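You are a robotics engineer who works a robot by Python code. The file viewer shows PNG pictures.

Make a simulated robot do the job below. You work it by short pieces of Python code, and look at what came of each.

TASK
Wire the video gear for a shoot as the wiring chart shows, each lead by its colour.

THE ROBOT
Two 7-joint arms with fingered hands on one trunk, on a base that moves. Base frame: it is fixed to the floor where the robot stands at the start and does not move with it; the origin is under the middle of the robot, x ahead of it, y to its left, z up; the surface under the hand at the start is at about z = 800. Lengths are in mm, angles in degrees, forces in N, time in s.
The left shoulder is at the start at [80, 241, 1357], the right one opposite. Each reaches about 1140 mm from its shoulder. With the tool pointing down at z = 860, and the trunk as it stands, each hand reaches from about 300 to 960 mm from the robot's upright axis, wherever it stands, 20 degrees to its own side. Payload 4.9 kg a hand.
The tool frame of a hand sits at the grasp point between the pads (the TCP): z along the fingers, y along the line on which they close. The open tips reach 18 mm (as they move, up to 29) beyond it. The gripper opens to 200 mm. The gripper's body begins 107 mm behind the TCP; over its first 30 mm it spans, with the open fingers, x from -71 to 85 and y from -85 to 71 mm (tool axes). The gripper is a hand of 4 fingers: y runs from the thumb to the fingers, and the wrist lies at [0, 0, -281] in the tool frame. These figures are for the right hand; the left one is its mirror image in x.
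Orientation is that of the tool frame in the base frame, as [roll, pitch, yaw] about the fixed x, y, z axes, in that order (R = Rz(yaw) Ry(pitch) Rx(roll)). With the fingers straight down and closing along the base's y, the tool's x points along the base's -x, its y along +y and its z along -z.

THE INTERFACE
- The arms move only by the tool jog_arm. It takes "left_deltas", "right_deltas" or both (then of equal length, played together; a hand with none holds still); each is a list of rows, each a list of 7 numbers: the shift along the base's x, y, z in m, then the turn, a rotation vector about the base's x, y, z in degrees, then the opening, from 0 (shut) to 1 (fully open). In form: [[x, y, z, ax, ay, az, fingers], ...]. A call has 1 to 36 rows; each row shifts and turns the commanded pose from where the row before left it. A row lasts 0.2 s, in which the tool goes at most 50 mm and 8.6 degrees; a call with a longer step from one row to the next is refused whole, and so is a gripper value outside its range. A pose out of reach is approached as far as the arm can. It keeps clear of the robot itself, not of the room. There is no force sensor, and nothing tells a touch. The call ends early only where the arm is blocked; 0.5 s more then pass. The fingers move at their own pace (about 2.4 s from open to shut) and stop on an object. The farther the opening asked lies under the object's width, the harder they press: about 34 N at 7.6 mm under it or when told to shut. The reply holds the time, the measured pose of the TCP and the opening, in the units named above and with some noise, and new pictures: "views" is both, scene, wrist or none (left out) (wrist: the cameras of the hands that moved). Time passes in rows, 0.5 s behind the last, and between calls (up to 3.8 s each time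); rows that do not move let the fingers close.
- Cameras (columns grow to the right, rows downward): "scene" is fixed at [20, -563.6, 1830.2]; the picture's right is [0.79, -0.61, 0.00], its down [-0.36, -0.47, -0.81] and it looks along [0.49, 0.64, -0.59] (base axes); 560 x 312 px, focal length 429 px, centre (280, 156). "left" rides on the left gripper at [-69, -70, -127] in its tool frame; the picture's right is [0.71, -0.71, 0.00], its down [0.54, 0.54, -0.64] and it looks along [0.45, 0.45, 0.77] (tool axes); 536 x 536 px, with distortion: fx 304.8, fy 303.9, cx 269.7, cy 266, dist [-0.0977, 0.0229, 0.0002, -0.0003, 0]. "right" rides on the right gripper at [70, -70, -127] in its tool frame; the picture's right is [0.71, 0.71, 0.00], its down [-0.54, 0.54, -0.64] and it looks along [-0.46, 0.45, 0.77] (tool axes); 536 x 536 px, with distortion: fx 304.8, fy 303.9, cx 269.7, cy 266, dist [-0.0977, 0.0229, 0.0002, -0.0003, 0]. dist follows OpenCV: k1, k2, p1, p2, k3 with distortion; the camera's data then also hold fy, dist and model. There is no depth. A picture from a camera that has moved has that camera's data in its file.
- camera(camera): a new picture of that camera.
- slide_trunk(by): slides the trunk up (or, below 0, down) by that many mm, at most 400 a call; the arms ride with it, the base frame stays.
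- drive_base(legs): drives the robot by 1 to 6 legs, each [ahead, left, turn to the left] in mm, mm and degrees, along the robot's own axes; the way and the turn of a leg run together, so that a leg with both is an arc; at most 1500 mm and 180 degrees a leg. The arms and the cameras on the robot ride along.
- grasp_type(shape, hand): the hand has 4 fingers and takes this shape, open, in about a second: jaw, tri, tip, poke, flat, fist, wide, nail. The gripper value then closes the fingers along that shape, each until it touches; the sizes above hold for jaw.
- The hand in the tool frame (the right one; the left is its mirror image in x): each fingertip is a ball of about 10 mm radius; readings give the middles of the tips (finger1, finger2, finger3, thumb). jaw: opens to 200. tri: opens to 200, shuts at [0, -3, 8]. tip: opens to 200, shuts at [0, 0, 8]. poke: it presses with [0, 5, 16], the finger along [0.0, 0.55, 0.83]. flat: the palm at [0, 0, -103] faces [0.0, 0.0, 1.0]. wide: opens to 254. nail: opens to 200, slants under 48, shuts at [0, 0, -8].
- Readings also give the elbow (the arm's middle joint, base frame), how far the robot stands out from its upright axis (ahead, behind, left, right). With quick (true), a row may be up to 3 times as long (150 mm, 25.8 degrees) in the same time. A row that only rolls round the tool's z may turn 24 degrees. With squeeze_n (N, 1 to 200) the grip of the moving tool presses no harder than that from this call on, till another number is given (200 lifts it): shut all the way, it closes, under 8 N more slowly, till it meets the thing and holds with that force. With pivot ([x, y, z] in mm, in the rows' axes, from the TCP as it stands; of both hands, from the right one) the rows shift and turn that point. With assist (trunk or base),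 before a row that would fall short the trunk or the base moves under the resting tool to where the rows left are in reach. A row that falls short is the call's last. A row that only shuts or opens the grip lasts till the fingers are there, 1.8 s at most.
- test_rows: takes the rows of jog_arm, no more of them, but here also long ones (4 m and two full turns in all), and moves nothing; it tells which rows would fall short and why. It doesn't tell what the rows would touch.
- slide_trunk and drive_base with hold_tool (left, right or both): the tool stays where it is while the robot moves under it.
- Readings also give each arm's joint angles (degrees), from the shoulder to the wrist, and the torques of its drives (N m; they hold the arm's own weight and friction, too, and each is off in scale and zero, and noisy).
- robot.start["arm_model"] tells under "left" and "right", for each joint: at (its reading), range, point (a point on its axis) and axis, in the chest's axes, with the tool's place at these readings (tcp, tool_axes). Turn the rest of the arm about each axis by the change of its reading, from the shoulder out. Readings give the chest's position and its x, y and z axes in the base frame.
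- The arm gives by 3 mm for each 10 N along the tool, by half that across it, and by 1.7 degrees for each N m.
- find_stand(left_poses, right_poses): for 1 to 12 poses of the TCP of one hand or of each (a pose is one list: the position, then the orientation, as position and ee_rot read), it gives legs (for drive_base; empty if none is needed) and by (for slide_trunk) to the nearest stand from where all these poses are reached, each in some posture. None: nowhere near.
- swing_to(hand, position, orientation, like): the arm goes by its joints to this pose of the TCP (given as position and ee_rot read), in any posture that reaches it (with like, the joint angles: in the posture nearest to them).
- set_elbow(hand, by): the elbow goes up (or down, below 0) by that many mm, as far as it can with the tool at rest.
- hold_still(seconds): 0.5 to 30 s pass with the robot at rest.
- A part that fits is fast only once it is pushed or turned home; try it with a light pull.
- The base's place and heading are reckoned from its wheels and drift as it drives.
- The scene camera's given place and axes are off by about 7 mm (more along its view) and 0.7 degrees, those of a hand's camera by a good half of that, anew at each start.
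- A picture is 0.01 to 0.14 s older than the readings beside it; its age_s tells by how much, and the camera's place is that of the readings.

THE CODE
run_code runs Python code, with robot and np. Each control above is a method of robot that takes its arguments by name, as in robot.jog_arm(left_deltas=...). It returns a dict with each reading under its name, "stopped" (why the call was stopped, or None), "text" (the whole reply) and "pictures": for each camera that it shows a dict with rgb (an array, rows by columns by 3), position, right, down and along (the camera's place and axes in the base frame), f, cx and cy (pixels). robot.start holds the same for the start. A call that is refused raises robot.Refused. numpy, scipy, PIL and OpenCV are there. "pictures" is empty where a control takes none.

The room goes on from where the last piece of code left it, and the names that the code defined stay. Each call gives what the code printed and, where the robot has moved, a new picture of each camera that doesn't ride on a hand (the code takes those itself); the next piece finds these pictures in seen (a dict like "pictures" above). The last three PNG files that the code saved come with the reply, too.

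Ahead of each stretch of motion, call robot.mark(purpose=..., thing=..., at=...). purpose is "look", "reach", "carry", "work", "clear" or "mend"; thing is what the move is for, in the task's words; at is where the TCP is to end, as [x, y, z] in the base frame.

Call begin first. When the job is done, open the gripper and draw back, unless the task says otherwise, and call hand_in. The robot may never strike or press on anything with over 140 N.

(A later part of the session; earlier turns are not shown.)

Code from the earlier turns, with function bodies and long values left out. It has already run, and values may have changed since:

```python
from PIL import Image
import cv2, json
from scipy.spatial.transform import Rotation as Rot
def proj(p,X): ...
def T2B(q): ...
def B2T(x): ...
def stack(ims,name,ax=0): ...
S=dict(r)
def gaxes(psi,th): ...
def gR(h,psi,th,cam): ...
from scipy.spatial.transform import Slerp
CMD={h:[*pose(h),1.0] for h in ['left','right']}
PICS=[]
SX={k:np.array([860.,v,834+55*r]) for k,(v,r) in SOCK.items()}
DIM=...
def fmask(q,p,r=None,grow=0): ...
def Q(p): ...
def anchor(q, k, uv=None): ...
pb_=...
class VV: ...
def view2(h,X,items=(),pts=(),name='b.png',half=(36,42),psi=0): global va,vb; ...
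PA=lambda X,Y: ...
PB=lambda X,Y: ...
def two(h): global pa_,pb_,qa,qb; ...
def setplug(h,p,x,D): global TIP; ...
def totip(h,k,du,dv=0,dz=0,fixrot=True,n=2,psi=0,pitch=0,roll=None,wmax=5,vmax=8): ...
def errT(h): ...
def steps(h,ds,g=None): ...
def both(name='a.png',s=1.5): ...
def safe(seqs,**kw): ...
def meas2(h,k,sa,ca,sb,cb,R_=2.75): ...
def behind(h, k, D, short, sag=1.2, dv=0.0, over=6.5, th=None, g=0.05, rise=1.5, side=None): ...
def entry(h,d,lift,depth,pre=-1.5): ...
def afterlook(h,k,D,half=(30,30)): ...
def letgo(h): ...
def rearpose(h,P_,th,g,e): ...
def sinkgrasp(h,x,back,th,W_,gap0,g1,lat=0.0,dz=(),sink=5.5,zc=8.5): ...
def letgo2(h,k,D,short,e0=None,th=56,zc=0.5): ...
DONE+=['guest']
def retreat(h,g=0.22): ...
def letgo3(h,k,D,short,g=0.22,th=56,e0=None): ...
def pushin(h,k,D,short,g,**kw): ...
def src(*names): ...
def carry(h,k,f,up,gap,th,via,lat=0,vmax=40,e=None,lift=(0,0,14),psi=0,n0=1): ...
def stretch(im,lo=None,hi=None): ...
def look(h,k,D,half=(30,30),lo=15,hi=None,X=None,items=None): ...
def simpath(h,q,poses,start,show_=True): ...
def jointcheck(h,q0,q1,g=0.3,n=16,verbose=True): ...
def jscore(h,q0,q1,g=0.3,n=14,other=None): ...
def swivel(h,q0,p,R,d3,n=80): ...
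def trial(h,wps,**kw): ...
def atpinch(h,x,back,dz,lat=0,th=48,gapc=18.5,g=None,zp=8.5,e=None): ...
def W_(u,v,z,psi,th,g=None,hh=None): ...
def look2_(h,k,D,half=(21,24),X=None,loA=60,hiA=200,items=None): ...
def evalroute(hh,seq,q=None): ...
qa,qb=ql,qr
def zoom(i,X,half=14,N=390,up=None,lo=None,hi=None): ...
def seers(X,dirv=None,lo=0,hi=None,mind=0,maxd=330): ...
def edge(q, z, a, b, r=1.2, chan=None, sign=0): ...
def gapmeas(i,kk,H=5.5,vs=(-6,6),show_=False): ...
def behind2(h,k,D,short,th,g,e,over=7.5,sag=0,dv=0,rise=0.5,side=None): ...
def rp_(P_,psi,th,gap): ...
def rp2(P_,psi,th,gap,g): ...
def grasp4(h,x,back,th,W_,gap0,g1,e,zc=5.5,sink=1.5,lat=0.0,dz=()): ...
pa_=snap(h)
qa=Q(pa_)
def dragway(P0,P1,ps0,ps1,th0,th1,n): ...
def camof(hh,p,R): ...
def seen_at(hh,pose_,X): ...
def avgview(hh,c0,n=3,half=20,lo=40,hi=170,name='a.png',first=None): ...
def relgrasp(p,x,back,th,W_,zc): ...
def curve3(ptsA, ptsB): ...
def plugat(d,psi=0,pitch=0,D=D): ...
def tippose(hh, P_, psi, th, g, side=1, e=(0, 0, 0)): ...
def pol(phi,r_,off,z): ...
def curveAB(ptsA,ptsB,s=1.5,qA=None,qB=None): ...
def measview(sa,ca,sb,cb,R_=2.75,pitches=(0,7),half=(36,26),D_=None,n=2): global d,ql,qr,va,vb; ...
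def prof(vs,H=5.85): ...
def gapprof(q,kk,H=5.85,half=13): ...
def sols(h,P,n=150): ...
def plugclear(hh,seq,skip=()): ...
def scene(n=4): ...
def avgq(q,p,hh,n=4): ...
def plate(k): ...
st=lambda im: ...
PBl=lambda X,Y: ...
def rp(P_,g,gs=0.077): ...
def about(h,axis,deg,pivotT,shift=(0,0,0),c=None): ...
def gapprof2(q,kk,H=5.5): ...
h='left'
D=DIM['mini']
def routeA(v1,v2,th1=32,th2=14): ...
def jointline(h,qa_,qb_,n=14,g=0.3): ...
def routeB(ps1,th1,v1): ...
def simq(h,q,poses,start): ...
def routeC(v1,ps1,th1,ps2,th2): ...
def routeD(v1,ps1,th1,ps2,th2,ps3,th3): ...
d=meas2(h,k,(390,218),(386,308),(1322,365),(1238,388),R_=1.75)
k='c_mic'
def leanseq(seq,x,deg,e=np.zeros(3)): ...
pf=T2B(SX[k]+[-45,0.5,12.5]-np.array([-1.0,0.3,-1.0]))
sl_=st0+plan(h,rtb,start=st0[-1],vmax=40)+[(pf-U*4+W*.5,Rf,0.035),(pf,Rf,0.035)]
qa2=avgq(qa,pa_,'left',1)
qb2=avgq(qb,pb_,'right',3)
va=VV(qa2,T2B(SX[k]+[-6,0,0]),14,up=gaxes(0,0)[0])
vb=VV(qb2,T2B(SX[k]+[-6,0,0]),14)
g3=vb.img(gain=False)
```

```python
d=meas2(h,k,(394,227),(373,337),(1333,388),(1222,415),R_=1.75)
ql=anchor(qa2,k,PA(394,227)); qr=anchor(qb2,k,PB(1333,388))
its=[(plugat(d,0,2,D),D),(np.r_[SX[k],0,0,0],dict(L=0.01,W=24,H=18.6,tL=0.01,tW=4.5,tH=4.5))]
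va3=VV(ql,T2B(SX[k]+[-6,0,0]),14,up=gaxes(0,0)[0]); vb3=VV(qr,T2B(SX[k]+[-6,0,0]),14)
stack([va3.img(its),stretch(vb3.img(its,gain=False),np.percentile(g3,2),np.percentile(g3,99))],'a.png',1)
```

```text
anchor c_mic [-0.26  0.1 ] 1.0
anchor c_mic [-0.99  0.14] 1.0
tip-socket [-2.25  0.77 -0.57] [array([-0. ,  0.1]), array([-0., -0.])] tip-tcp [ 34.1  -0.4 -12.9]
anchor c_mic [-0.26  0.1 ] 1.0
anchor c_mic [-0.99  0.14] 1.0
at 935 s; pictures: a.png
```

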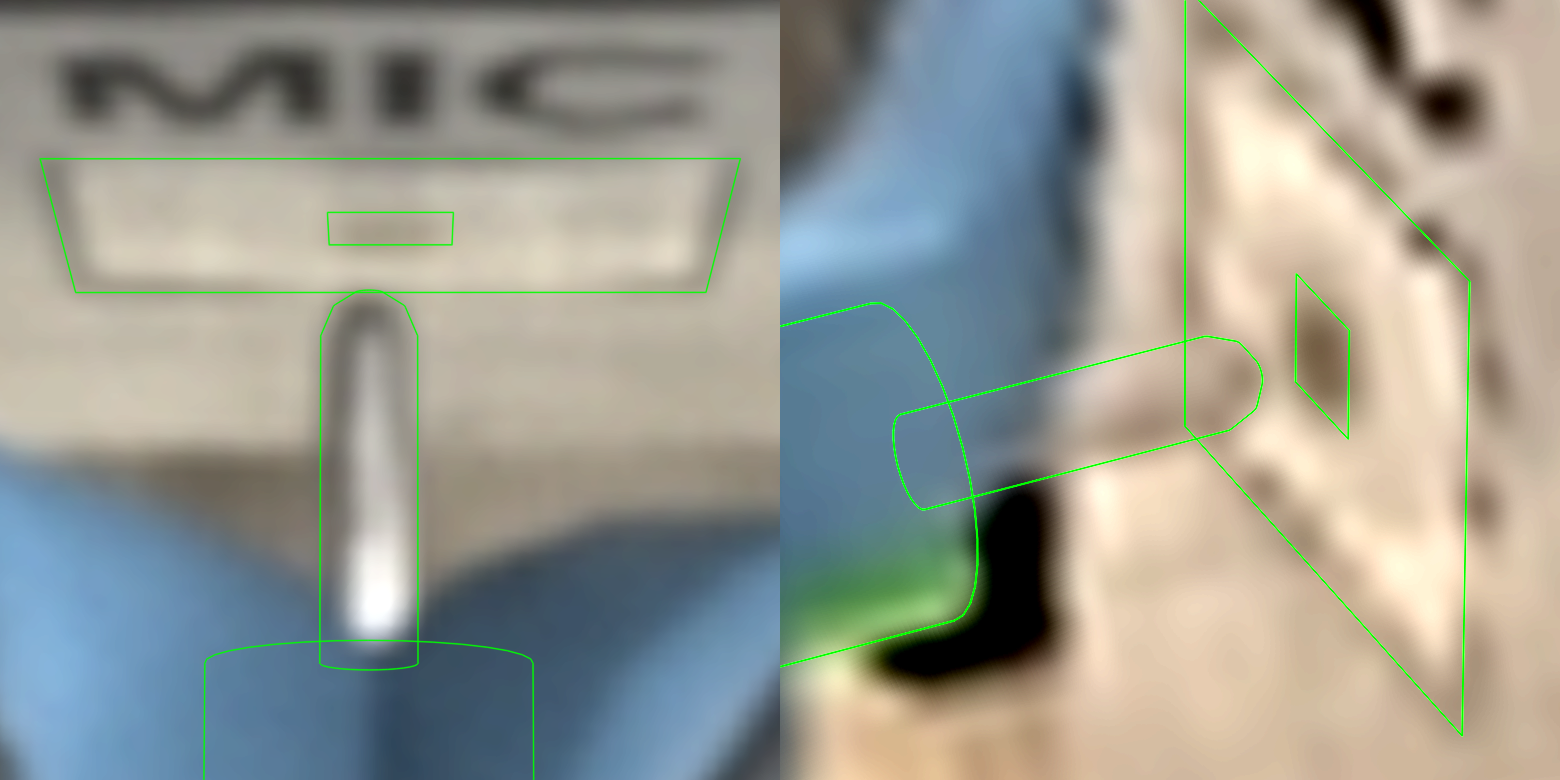

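```python
r=safe({h:steps(h,[(1.2,-0.85,0.6)])})
two(h); qa2=avgq(qa,pa_,'left',1); qb2=avgq(qb,pb_,'right',3)
va=VV(qa2,T2B(SX[k]+[-6,0,0]),14,up=gaxes(0,0)[0]); vb=VV(qb2,T2B(SX[k]+[-6,0,0]),14)
g3=vb.img(gain=False); stack([va.img(),stretch(g3,np.percentile(g3,5),np.percentile(g3,99))],'a.png',1); print(errT(h))
```

```text
1 rows {}
left T [820.4 308.  852.5] err [ 0.1 -1.1 -0.4] rerr [-0.32  0.09  0.37] gap 18.2 q [-22.1, 99.2, 128.6, 109.6, -33.8, -53.8, 24.8] elbowT [ 515.   16. 1333.] t 938.0 stop None
[ 0.14537949 -1.05656865 -0.44157861]
at 939 s; pictures: scene, a.png
```

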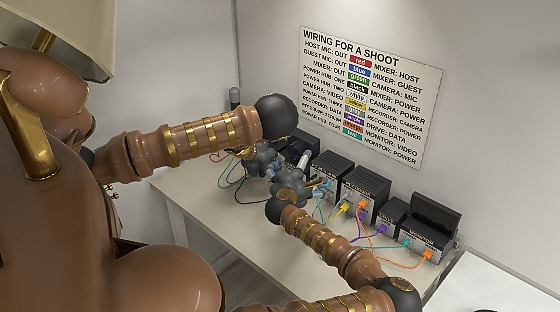

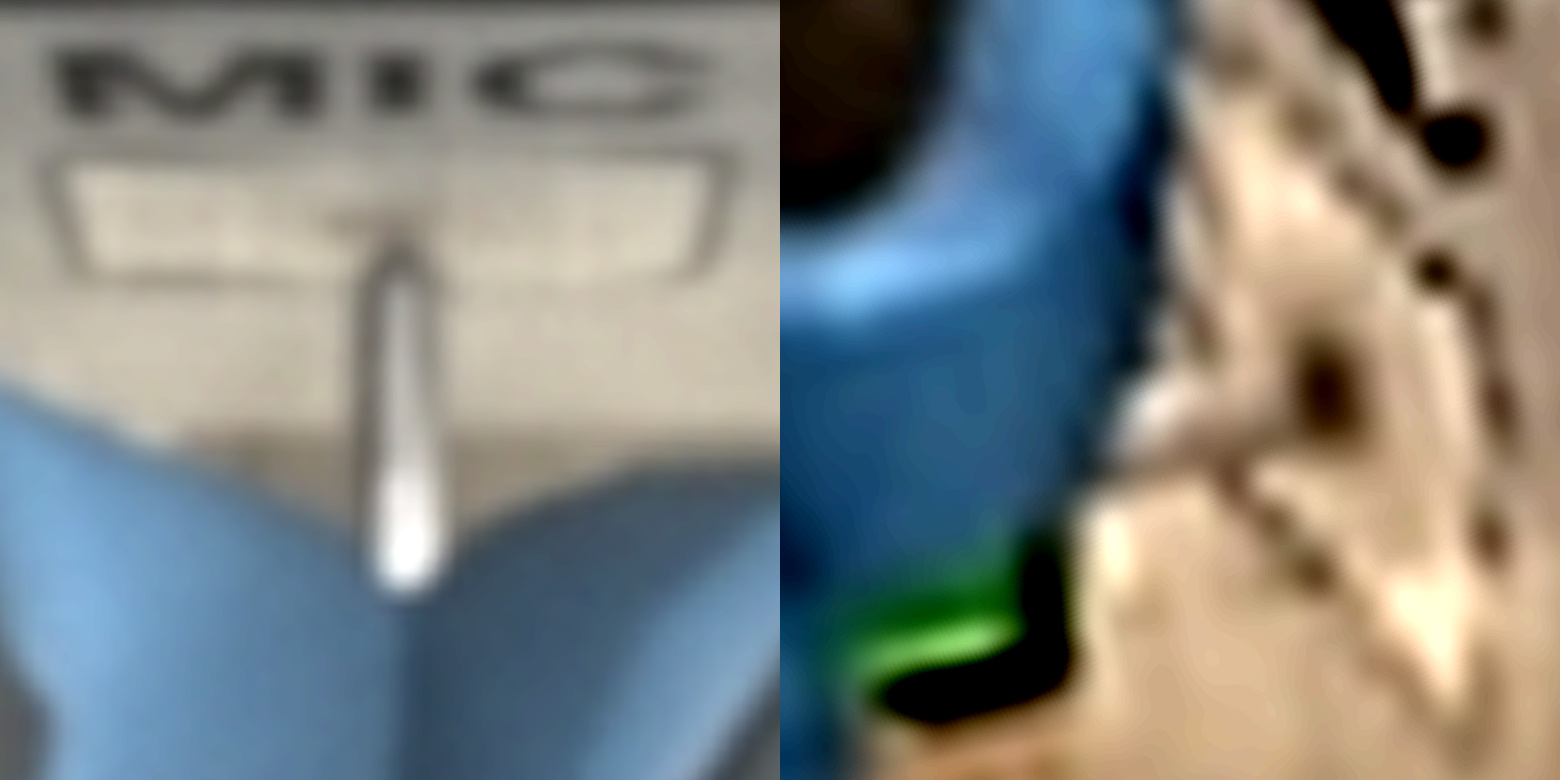

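```python
robot.mark(purpose='work',thing='green lead plug into camera mic',at=T2B([832,308,853]).round().tolist())
r=safe({h:steps(h,[(1.2,0.2,0),(3,0.2,0),(5.5,0.25,0.1)])})
look(h,k,D,half=(16,18),X=T2B(SX[k]+[-8,0,0]),items=[]); print(errT(h))
```

```text
3 rows {'dev': (6.1, ('left', 'cam', 'tip', 2))}
left T [825.2 308.4 852.8] err [-0.5 -0.8 -0.2] rerr [-0.34  0.22  0.32] gap 18.2 q [-21.8, 99.0, 128.6, 108.6, -34.2, -53.4, 25.3] elbowT [ 518.   18. 1333.] t 939.7 stop None
[[-9.2, 0.5, 3.0], [-3.2, 11.5, 4.6], [13.4, -2.7, 4.8], [0.1, -9.3, 5.0]]
[[832.0, 315.2, 854.4], [824.0, 318.8, 845.4], [822.3, 297.1, 844.3], [833.3, 301.6, 853.2]]
[-0.50193104 -0.82552302 -0.24157861]
at 940 s; pictures: scene, b.png
```

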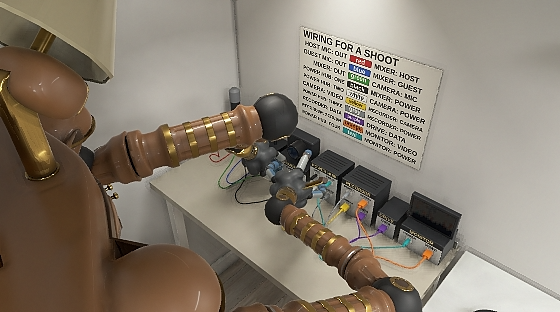

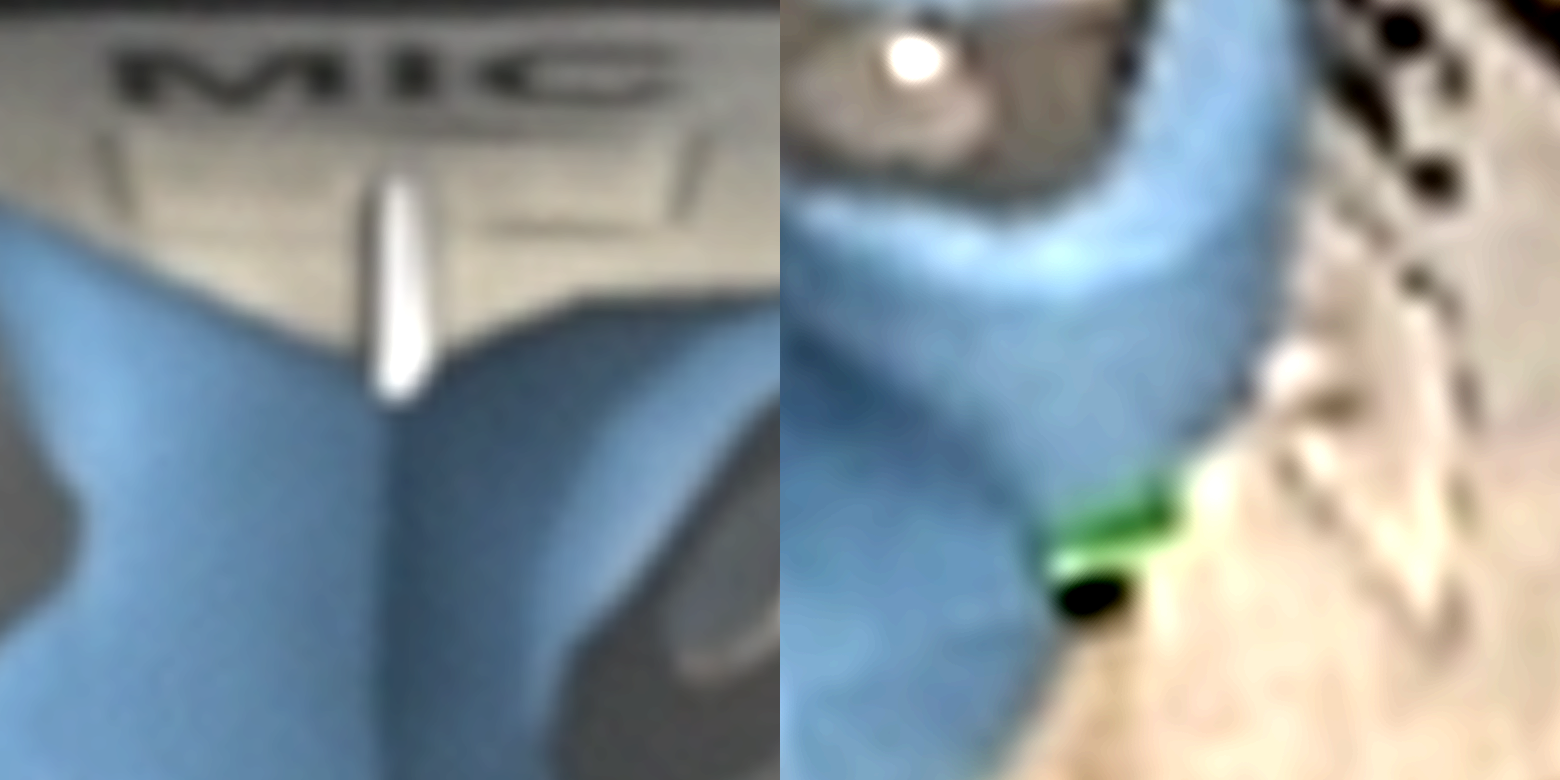

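```python
r=safe({h:steps(h,[(2.8,0.05,0.1),(5.5,0.1,0.1),(8,0.15,0),(10.5,0.2,-0.3)])})
look(h,k,D,half=(20,18),X=T2B(SX[k]+[-8,0,0]),items=[]); print(errT(h))
```

```text
4 rows {'dev': (-4.4, ('left', 'cam', 'tip', 3))}
left T [831.1 310.4 852.6] err [-5.2  0.9 -0.1] rerr [-0.07  0.24  0.41] gap 18.2 q [-21.6, 98.9, 128.5, 107.3, -35.0, -52.3, 26.2] elbowT [ 514.   19. 1335.] t 943.1 stop None
[[-9.2, 0.5, 3.0], [-3.2, 11.5, 4.6], [13.4, -2.7, 4.8], [0.1, -9.3, 5.0]]
[[837.8, 317.1, 854.3], [829.7, 320.8, 845.3], [828.2, 299.0, 844.1], [839.1, 303.6, 853.0]]
[-5.18712084  0.91302859 -0.14157861]
at 943 s; pictures: scene, b.png
```

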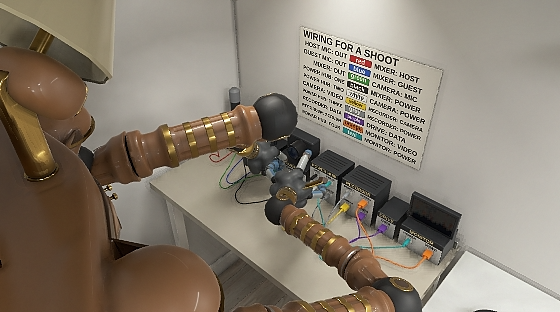

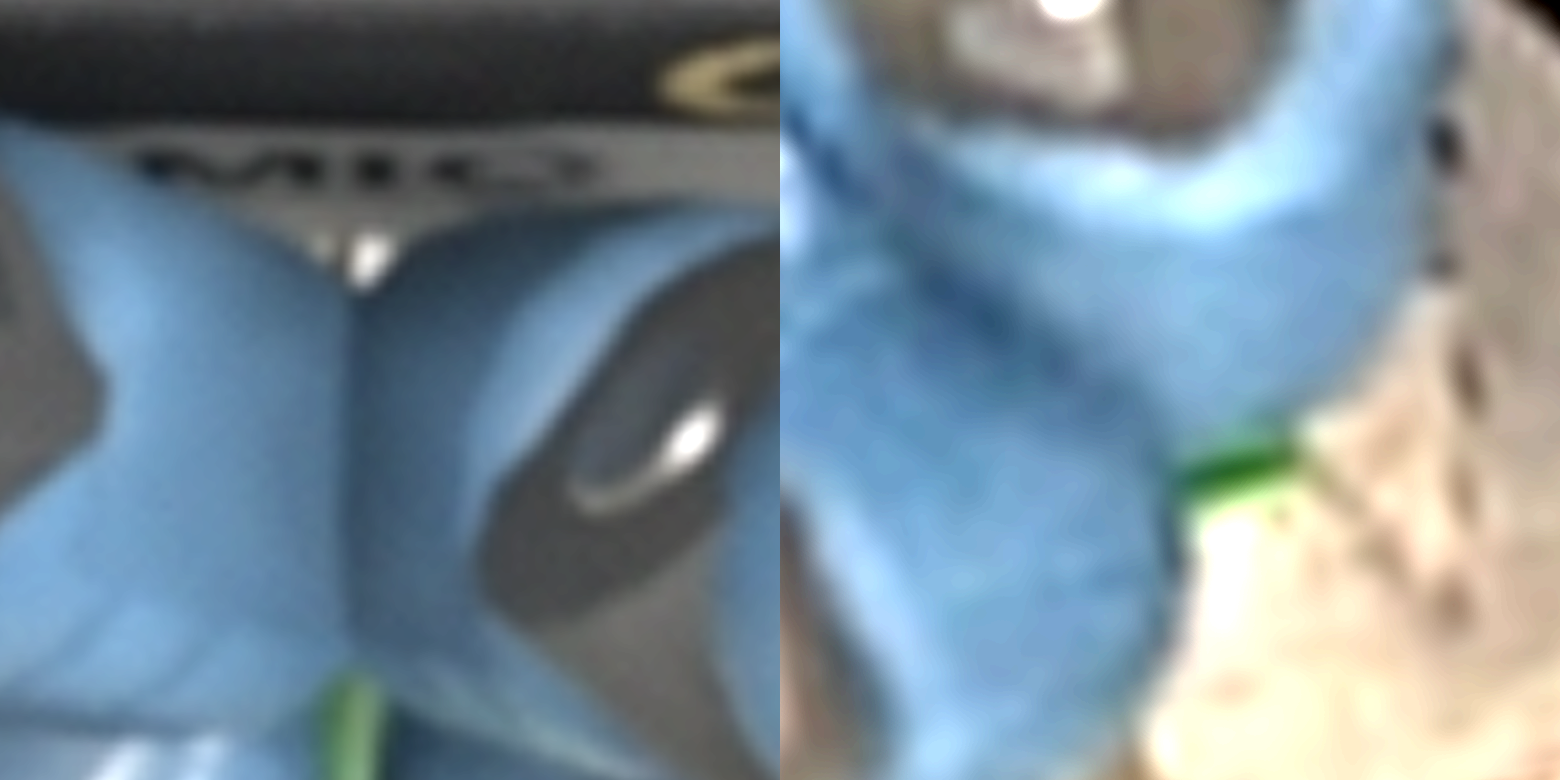

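```python
e0=np.array([-0.4,-0.6,-0.2]); short=3.5; ut=SX[k][0]-short-D['L']; s0=SX[k]
s=steps(h,[(-4.8,-0.3,1.2),(-7.8,-0.3,4.2)])
s+=[rearpose(h,[ut-5,s0[1],s0[2]+9],45.5,0.11,e0),rearpose(h,[ut-11,s0[1],s0[2]+5.5],51,0.11,e0),rearpose(h,[ut-12,s0[1],s0[2]+1.5],56,0.11,e0)]
print([(B2T(a[0]).round(1).tolist(),a[2]) for a in s],plugclear(h,s))
r=safe({h:s},squeeze_n=2)
look(h,k,D,half=(34,36),X=T2B(SX[k]+[-24,0,0]),items=[]); print(errT(h))
```

```text
[([831.4, 309.2, 853.9], 0.035), ([828.4, 309.2, 856.9], 0.035), ([824.4, 308.3, 865.6], 0.11), ([816.9, 308.3, 862.5], 0.11), ([814.4, 308.3, 858.7], 0.11)] (np.float64(15.5), 'dip', 'c_power', 4)
5 rows {'dev': (0.4, ('left', 'cam', 'tip', 0)), 'arms': (21.6, ('palm', 'tip', 4))}
left T [814.1 308.4 858.8] err [-0.3  0.2  0.1] rerr [0.06 0.29 0.42] gap 22.1 q [-25.1, 93.0, 130.4, 114.6, -8.9, -65.7, 14.8] elbowT [ 504.   -7. 1282.] t 946.9 stop None
[[-20.6, -0.2, 7.8], [-0.1, 19.9, 7.8], [21.2, -0.1, 7.7], [-0.4, -22.0, 7.7]]
[[828.7, 323.0, 866.6], [812.5, 322.6, 842.9], [812.1, 293.4, 842.1], [829.5, 293.3, 867.5]]
[-0.32688116  0.18619523  0.07260802]
at 947 s; pictures: scene, b.png
```

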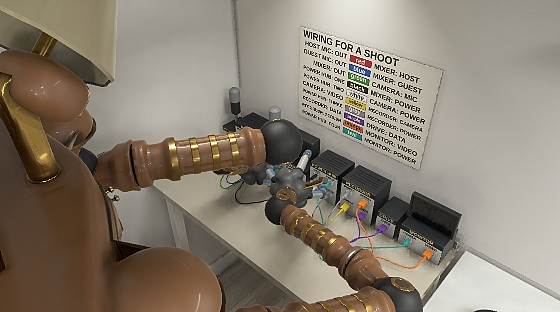

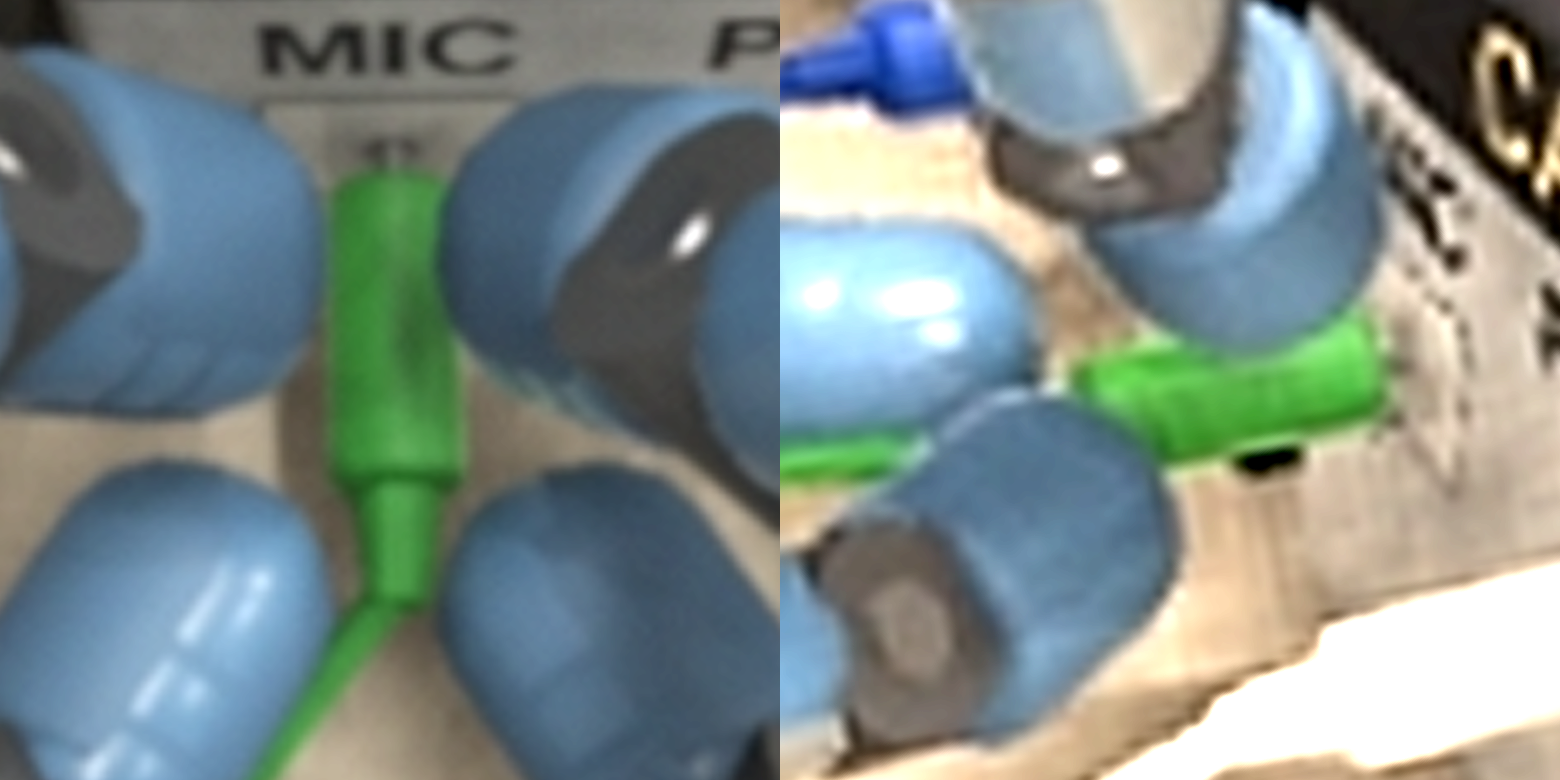

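```python
s=behind(h,k,D,4.2,sag=0,dv=-0.7,over=6.0,rise=1.0,g=0.025,side=0)
print([(B2T(a[0]).round(1).tolist(),a[2]) for a in s])
r=safe({h:s},squeeze_n=200)
look(h,k,D,half=(24,30),X=T2B(SX[k]+[-10,0,0]),items=[]); print(errT(h))
Image.fromarray(gapprof(Q(pa_),k)).save('a.png')
```

```text
[([810.2, 306.8, 852.0], 0.025), ([811.2, 306.8, 852.0], 0.025), ([815.8, 306.8, 852.2], 0.025), ([818.8, 306.8, 852.5], 0.025), ([821.9, 306.8, 852.7], 0.025), ([824.9, 306.8, 853.0], 0.025)]
6 rows {'arms': (18.4, ('palm', 'tip', 5))}
left T [819.1 307.9 852. ] err [-5.9  1.1 -1. ] rerr [0.   0.6  0.59] gap 5.3 q [-25.0, 92.4, 130.5, 113.1, -8.9, -64.5, 15.2] elbowT [ 507.   -3. 1274.] t 948.5 stop None
[[-11.0, 0.1, 7.4], [-0.2, 14.7, 9.1], [14.5, -1.1, 9.9], [0.0, -11.8, 8.2]]
[[829.4, 315.8, 854.1], [820.6, 318.4, 838.4], [821.9, 296.9, 838.6], [830.6, 299.7, 854.2]]
[-5.87178653  1.11696534 -0.9719302 ]
at 948 s; pictures: scene, b.png, a.png
```

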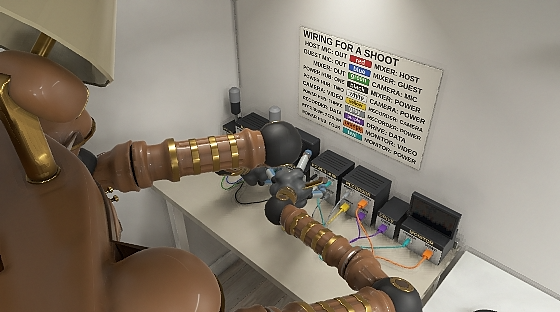

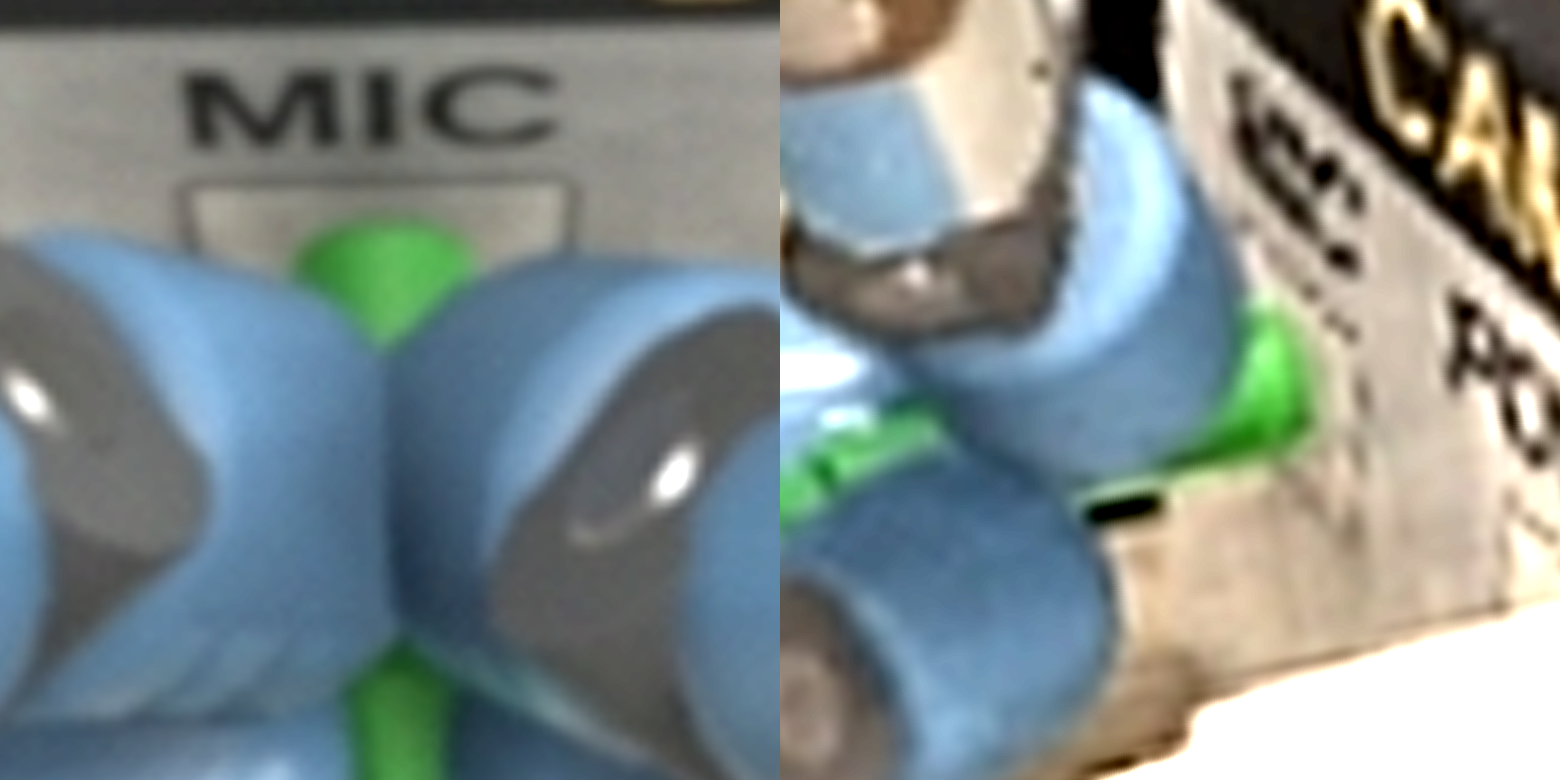

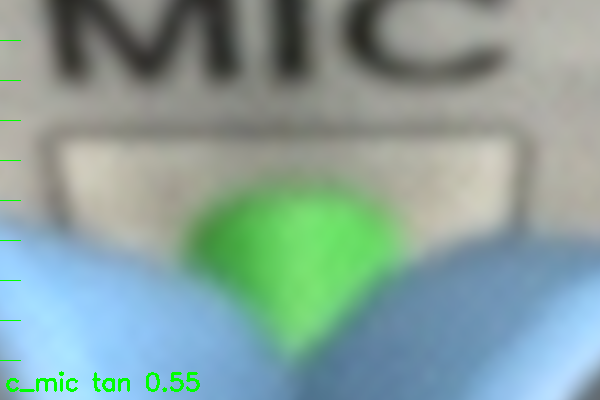

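```python
r=safe({h:steps(h,[(1.2,-0.1,0.5),(2.4,-0.2,1.0)])})
two(h); print(errT(h),S['left_fingertips'])
Image.fromarray(gapprof(Q(pa_),k)).save('a.png')
```

```text
2 rows {'dev': (5.6, ('left', 'cam', 'tip', 1)), 'arms': (18.1, ('palm', 'tip', 1))}
left T [820.8 306.9 851.6] err [-6.5  0.3 -2.4] rerr [0.05 0.67 0.45] gap 5.3 q [-25.0, 92.4, 130.4, 113.0, -9.1, -64.2, 15.3] elbowT [ 507.   -3. 1274.] t 949.4 stop None
[-6.51865818  0.30378176 -2.3719302 ] [[-13.0, -0.4, 7.8], [-1.6, 15.5, 8.2], [14.9, -0.1, 8.8], [0.0, -11.8, 8.2]]
at 949 s; pictures: scene, a.png
```

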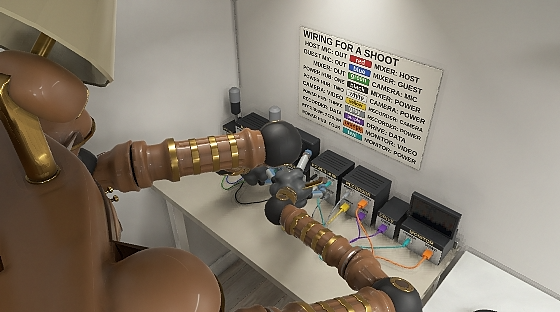

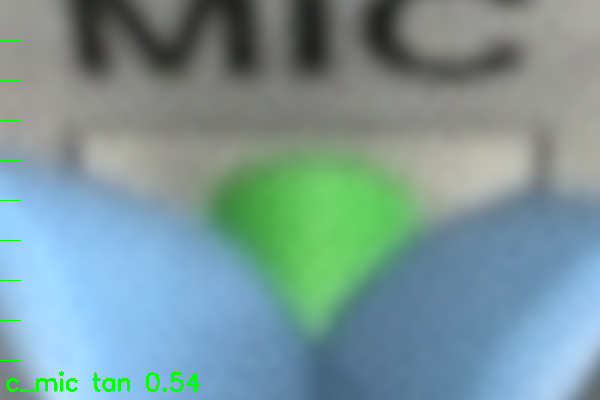

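```python
DONE.append('c_mic')
robot.mark(purpose='clear',thing='green lead plug at camera mic',at=T2B([785,310,900]).round().tolist())
c=CMD[h]; R42=gR(h,0,42,'top'); sl=Slerp([0,1],Rot.from_matrix([c[1],R42]))
r=safe({h:steps(h,[(-5.5,0.2,-0.5),(-10.5,0.4,-0.5)])},squeeze_n=4)
c=CMD[h]
s=[(c[0]+T2B([-3,0,2]),c[1],0.12),(c[0]+T2B([-7,0,10]),sl(0.25).as_matrix(),0.18),(c[0]+T2B([-15,0,24]),sl(0.6).as_matrix(),0.26),(c[0]+T2B([-30,1,42]),R42,0.34)]
r=safe({h:s},squeeze_n=4)
two(h); both('b.png'); Image.fromarray(gapprof(Q(pa_),k)).save('a.png')
```

```text
2 rows {'arms': (18.6, ('palm', 'tip', 0))}
left T [819.2 306.1 850.9] err [ 2.3 -0.8 -2.6] rerr [-0.06  0.08  0.24] gap 5.3 q [-25.4, 92.1, 130.5, 113.7, -8.0, -65.4, 15.1] elbowT [ 503.   -8. 1276.] t 950.3 stop None
4 rows {'arms': (20.4, ('palm', 'tip', 0))}
left T [787.2 307.7 893.4] err [ 0.3 -0.3 -2.1] rerr [-0.12  0.07  0.21] gap 61.7 q [-25.4, 102.0, 126.7, 117.7, -31.6, -57.3, 22.9] elbowT [ 496.   -5. 1363.] t 951.6 stop None
at 952 s; pictures: scene, b.png, a.png
```

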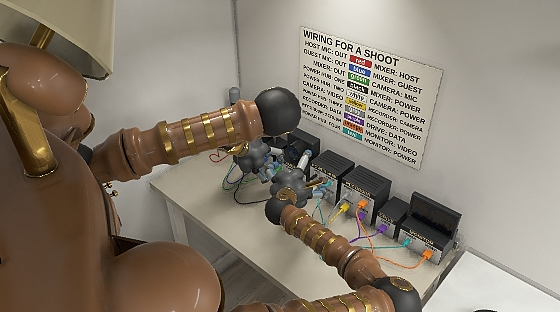

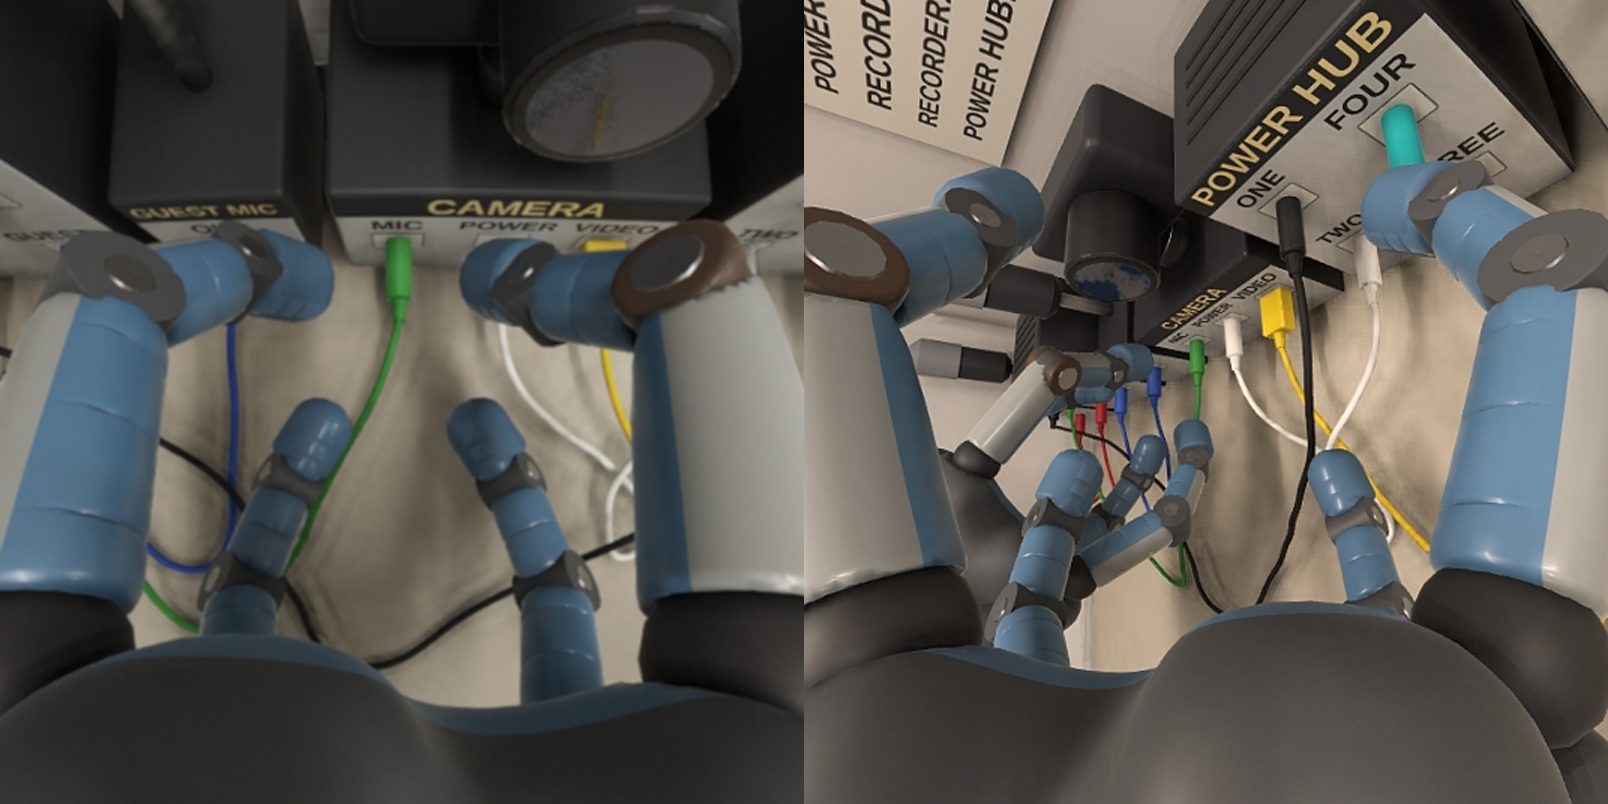

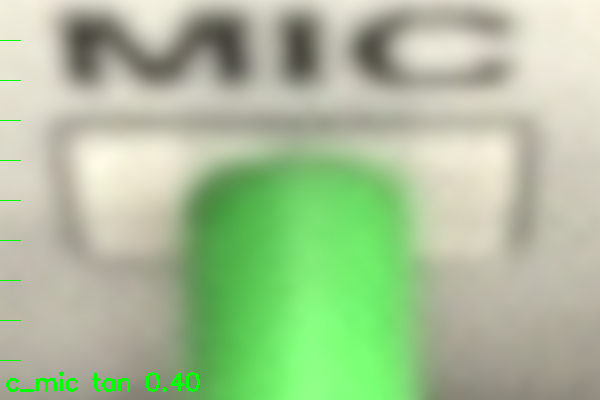

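```python
TYP={'host':'jack','mx_host':'jack','guest':'jack','mx_guest':'jack','mx_out':'mini','c_mic':'mini','c_video':'hdmi','r_camera':'hdmi','r_screen':'hdmi','m_video':'hdmi','r_data':'usb','drive':'usb'}
COL={'host':(200,40,40),'mx_host':(200,40,40),'guest':(40,60,200),'mx_guest':(40,60,200)}
def visible(i,kk):
    p=PICS[i]
    if p.get('cam') not in('left','right'): return None
    q=Q(p); X=T2B(SX[kk]+[-3,0,3]); dist=np.linalg.norm(X-q['position'])
    if (X-q['position'])@q['along']<60: return None
    uv=proj(q,X)
    if not(25<uv[0]<510 and 25<uv[1]<400): return None
    m=fmask(q,p)
    if m[int(uv[1])-5:int(uv[1])+6,int(uv[0])-7:int(uv[0])+8].any(): return None
    dd=B2T(q['position'])-SX[kk]
    return dist,abs(dd[0])/np.hypot(dd[1],dd[2])
cand={}
for kk in SX:
    c_=[]
    for i in range(len(PICS)-1,600,-1):
        try: v_=visible(i,kk)
        except Exception as ex_: v_=None
        if v_ and v_[0]<420 and v_[1]<0.62:
            if not c_ or np.linalg.norm(PICS[i]['position']-PICS[c_[-1][0]]['position'])>25: c_.append((i,round(v_[0]),round(v_[1],2)))
    cand[kk]=c_[:6]; print(kk,c_[:6])
print(len(PICS))
```

```text
host [(710, 265, np.float64(0.23))]
mx_power [(733, 403, np.float64(0.34)), (710, 182, np.float64(0.34)), (629, 209, np.float64(0.55)), (619, 352, np.float64(0.38)), (618, 209, np.float64(0.55)), (617, 352, np.float64(0.39))]
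mx_out [(733, 351, np.float64(0.4)), (732, 216, np.float64(0.38)), (731, 351, np.float64(0.4)), (728, 183, np.float64(0.55)), (727, 350, np.float64(0.4)), (717, 169, np.float64(0.25))]
mx_host [(629, 259, np.float64(0.42)), (619, 377, np.float64(0.35)), (618, 258, np.float64(0.42)), (617, 377, np.float64(0.36)), (611, 238, np.float64(0.17)), (608, 377, np.float64(0.35))]
mx_guest [(733, 375, np.float64(0.37)), (732, 268, np.float64(0.3)), (731, 375, np.float64(0.37)), (710, 223, np.float64(0.27)), (619, 331, np.float64(0.41))]
guest [(746, 191, np.float64(0.3)), (733, 314, np.float64(0.45)), (619, 278, np.float64(0.5))]
c_mic [(774, 374, np.float64(0.4)), (773, 218, np.float64(0.39)), (772, 374, np.float64(0.4)), (769, 176, np.float64(0.53)), (768, 374, np.float64(0.4)), (767, 184, np.float64(0.54))]
c_power [(774, 338, np.float64(0.45)), (753, 176, np.float64(0.26)), (752, 338, np.float64(0.45)), (751, 176, np.float64(0.26)), (750, 338, np.float64(0.45)), (746, 179, np.float64(0.33))]
c_video [(774, 304, np.float64(0.51)), (759, 194, np.float64(0.22)), (758, 305, np.float64(0.51)), (757, 194, np.float64(0.22)), (756, 305, np.float64(0.51)), (753, 194, np.float64(0.23))]
one []
four [(654, 231, np.float64(0.62)), (653, 270, np.float64(0.33)), (652, 232, np.float64(0.62)), (651, 234, np.float64(0.22)), (650, 231, np.float64(0.62)), (649, 234, np.float64(0.22))]
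two [(773, 274, np.float64(0.3)), (653, 347, np.float64(0.26)), (651, 313, np.float64(0.16))]
three [(654, 267, np.float64(0.51)), (635, 275, np.float64(0.21)), (634, 268, np.float64(0.51)), (630, 279, np.float64(0.25))]
r_power [(654, 286, np.float64(0.47)), (630, 197, np.float64(0.37))]
r_screen [(654, 337, np.float64(0.39)), (653, 226, np.float64(0.41)), (652, 338, np.float64(0.39)), (647, 203, np.float64(0.33)), (646, 338, np.float64(0.39)), (635, 182, np.float64(0.32))]
r_camera [(654, 316, np.float64(0.42))]
r_data [(654, 363, np.float64(0.36)), (653, 278, np.float64(0.32)), (652, 364, np.float64(0.36)), (647, 256, np.float64(0.26)), (646, 364, np.float64(0.36))]
drive [(709, 276, np.float64(0.32)), (700, 248, np.float64(0.51)), (699, 276, np.float64(0.33)), (698, 249, np.float64(0.51)), (687, 248, np.float64(0.41)), (686, 249, np.float64(0.51))]
m_power [(700, 299, np.float64(0.41)), (693, 196, np.float64(0.62)), (692, 300, np.float64(0.41)), (664, 200, np.float64(0.35)), (651, 289, np.float64(0.18))]
m_video [(709, 226, np.float64(0.41)), (700, 351, np.float64(0.34)), (699, 226, np.float64(0.41)), (698, 351, np.float64(0.34)), (687, 192, np.float64(0.56)), (686, 352, np.float64(0.34))]
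775
at 952 s; pictures: none, as the robot has not moved
```

```python
def crop(i,kk,half=22,size=390,ov=True):
    q=Q(PICS[i]); dd=B2T(q['position'])-SX[kk]
    v_=VV(q,T2B(SX[kk]+[-8,0,0]),half,up=gaxes(0,0)[0]) if dd[2]>1.4*abs(dd[1]) else VV(q,T2B(SX[kk]+[-8,0,0]),half)
    Dk=DIM[TYP.get(kk,'barrel')]; its=[(np.r_[SX[kk],0,0,0],dict(Dk,tL=0.01,tW=0.1,tH=None if Dk['tH'] is None else 0.1)),(np.r_[SX[kk],0,0,0],dict(L=0.01,W=24,H=18.6,tL=0.01,tW=.1,tH=.1))]
    a=v_.img(); b=v_.img(its)
    out=np.hstack([cv2.resize(np.asarray(m),(size,size),interpolation=cv2.INTER_AREA) for m in (a,b)]).copy()
    cv2.putText(out,f'{kk} {i}',(5,size-8),0,0.7,(0,255,255),2); return out
def sheet(lst,name):
    ims=[crop(*a) for a in lst]
    while len(ims)%2: ims.append(np.zeros_like(ims[0]))
    Image.fromarray(np.vstack([np.hstack(ims[j:j+2]) for j in range(0,len(ims),2)])).save(name)
sheet([(710,'host'),(710,'mx_host'),(733,'mx_host'),(710,'mx_power'),(733,'mx_guest'),(746,'guest')],'a.png')
sheet([(753,'c_power'),(759,'c_video'),(774,'one'),(773,'two'),(774,'four'),(654,'three')],'b.png')
sheet([(630,'r_power'),(654,'r_camera'),(654,'r_data'),(709,'drive'),(709,'m_power'),(710-1+0,'m_video')],'c.png')
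```

```text
at 952 s; pictures: a.png, b.png, c.png
```

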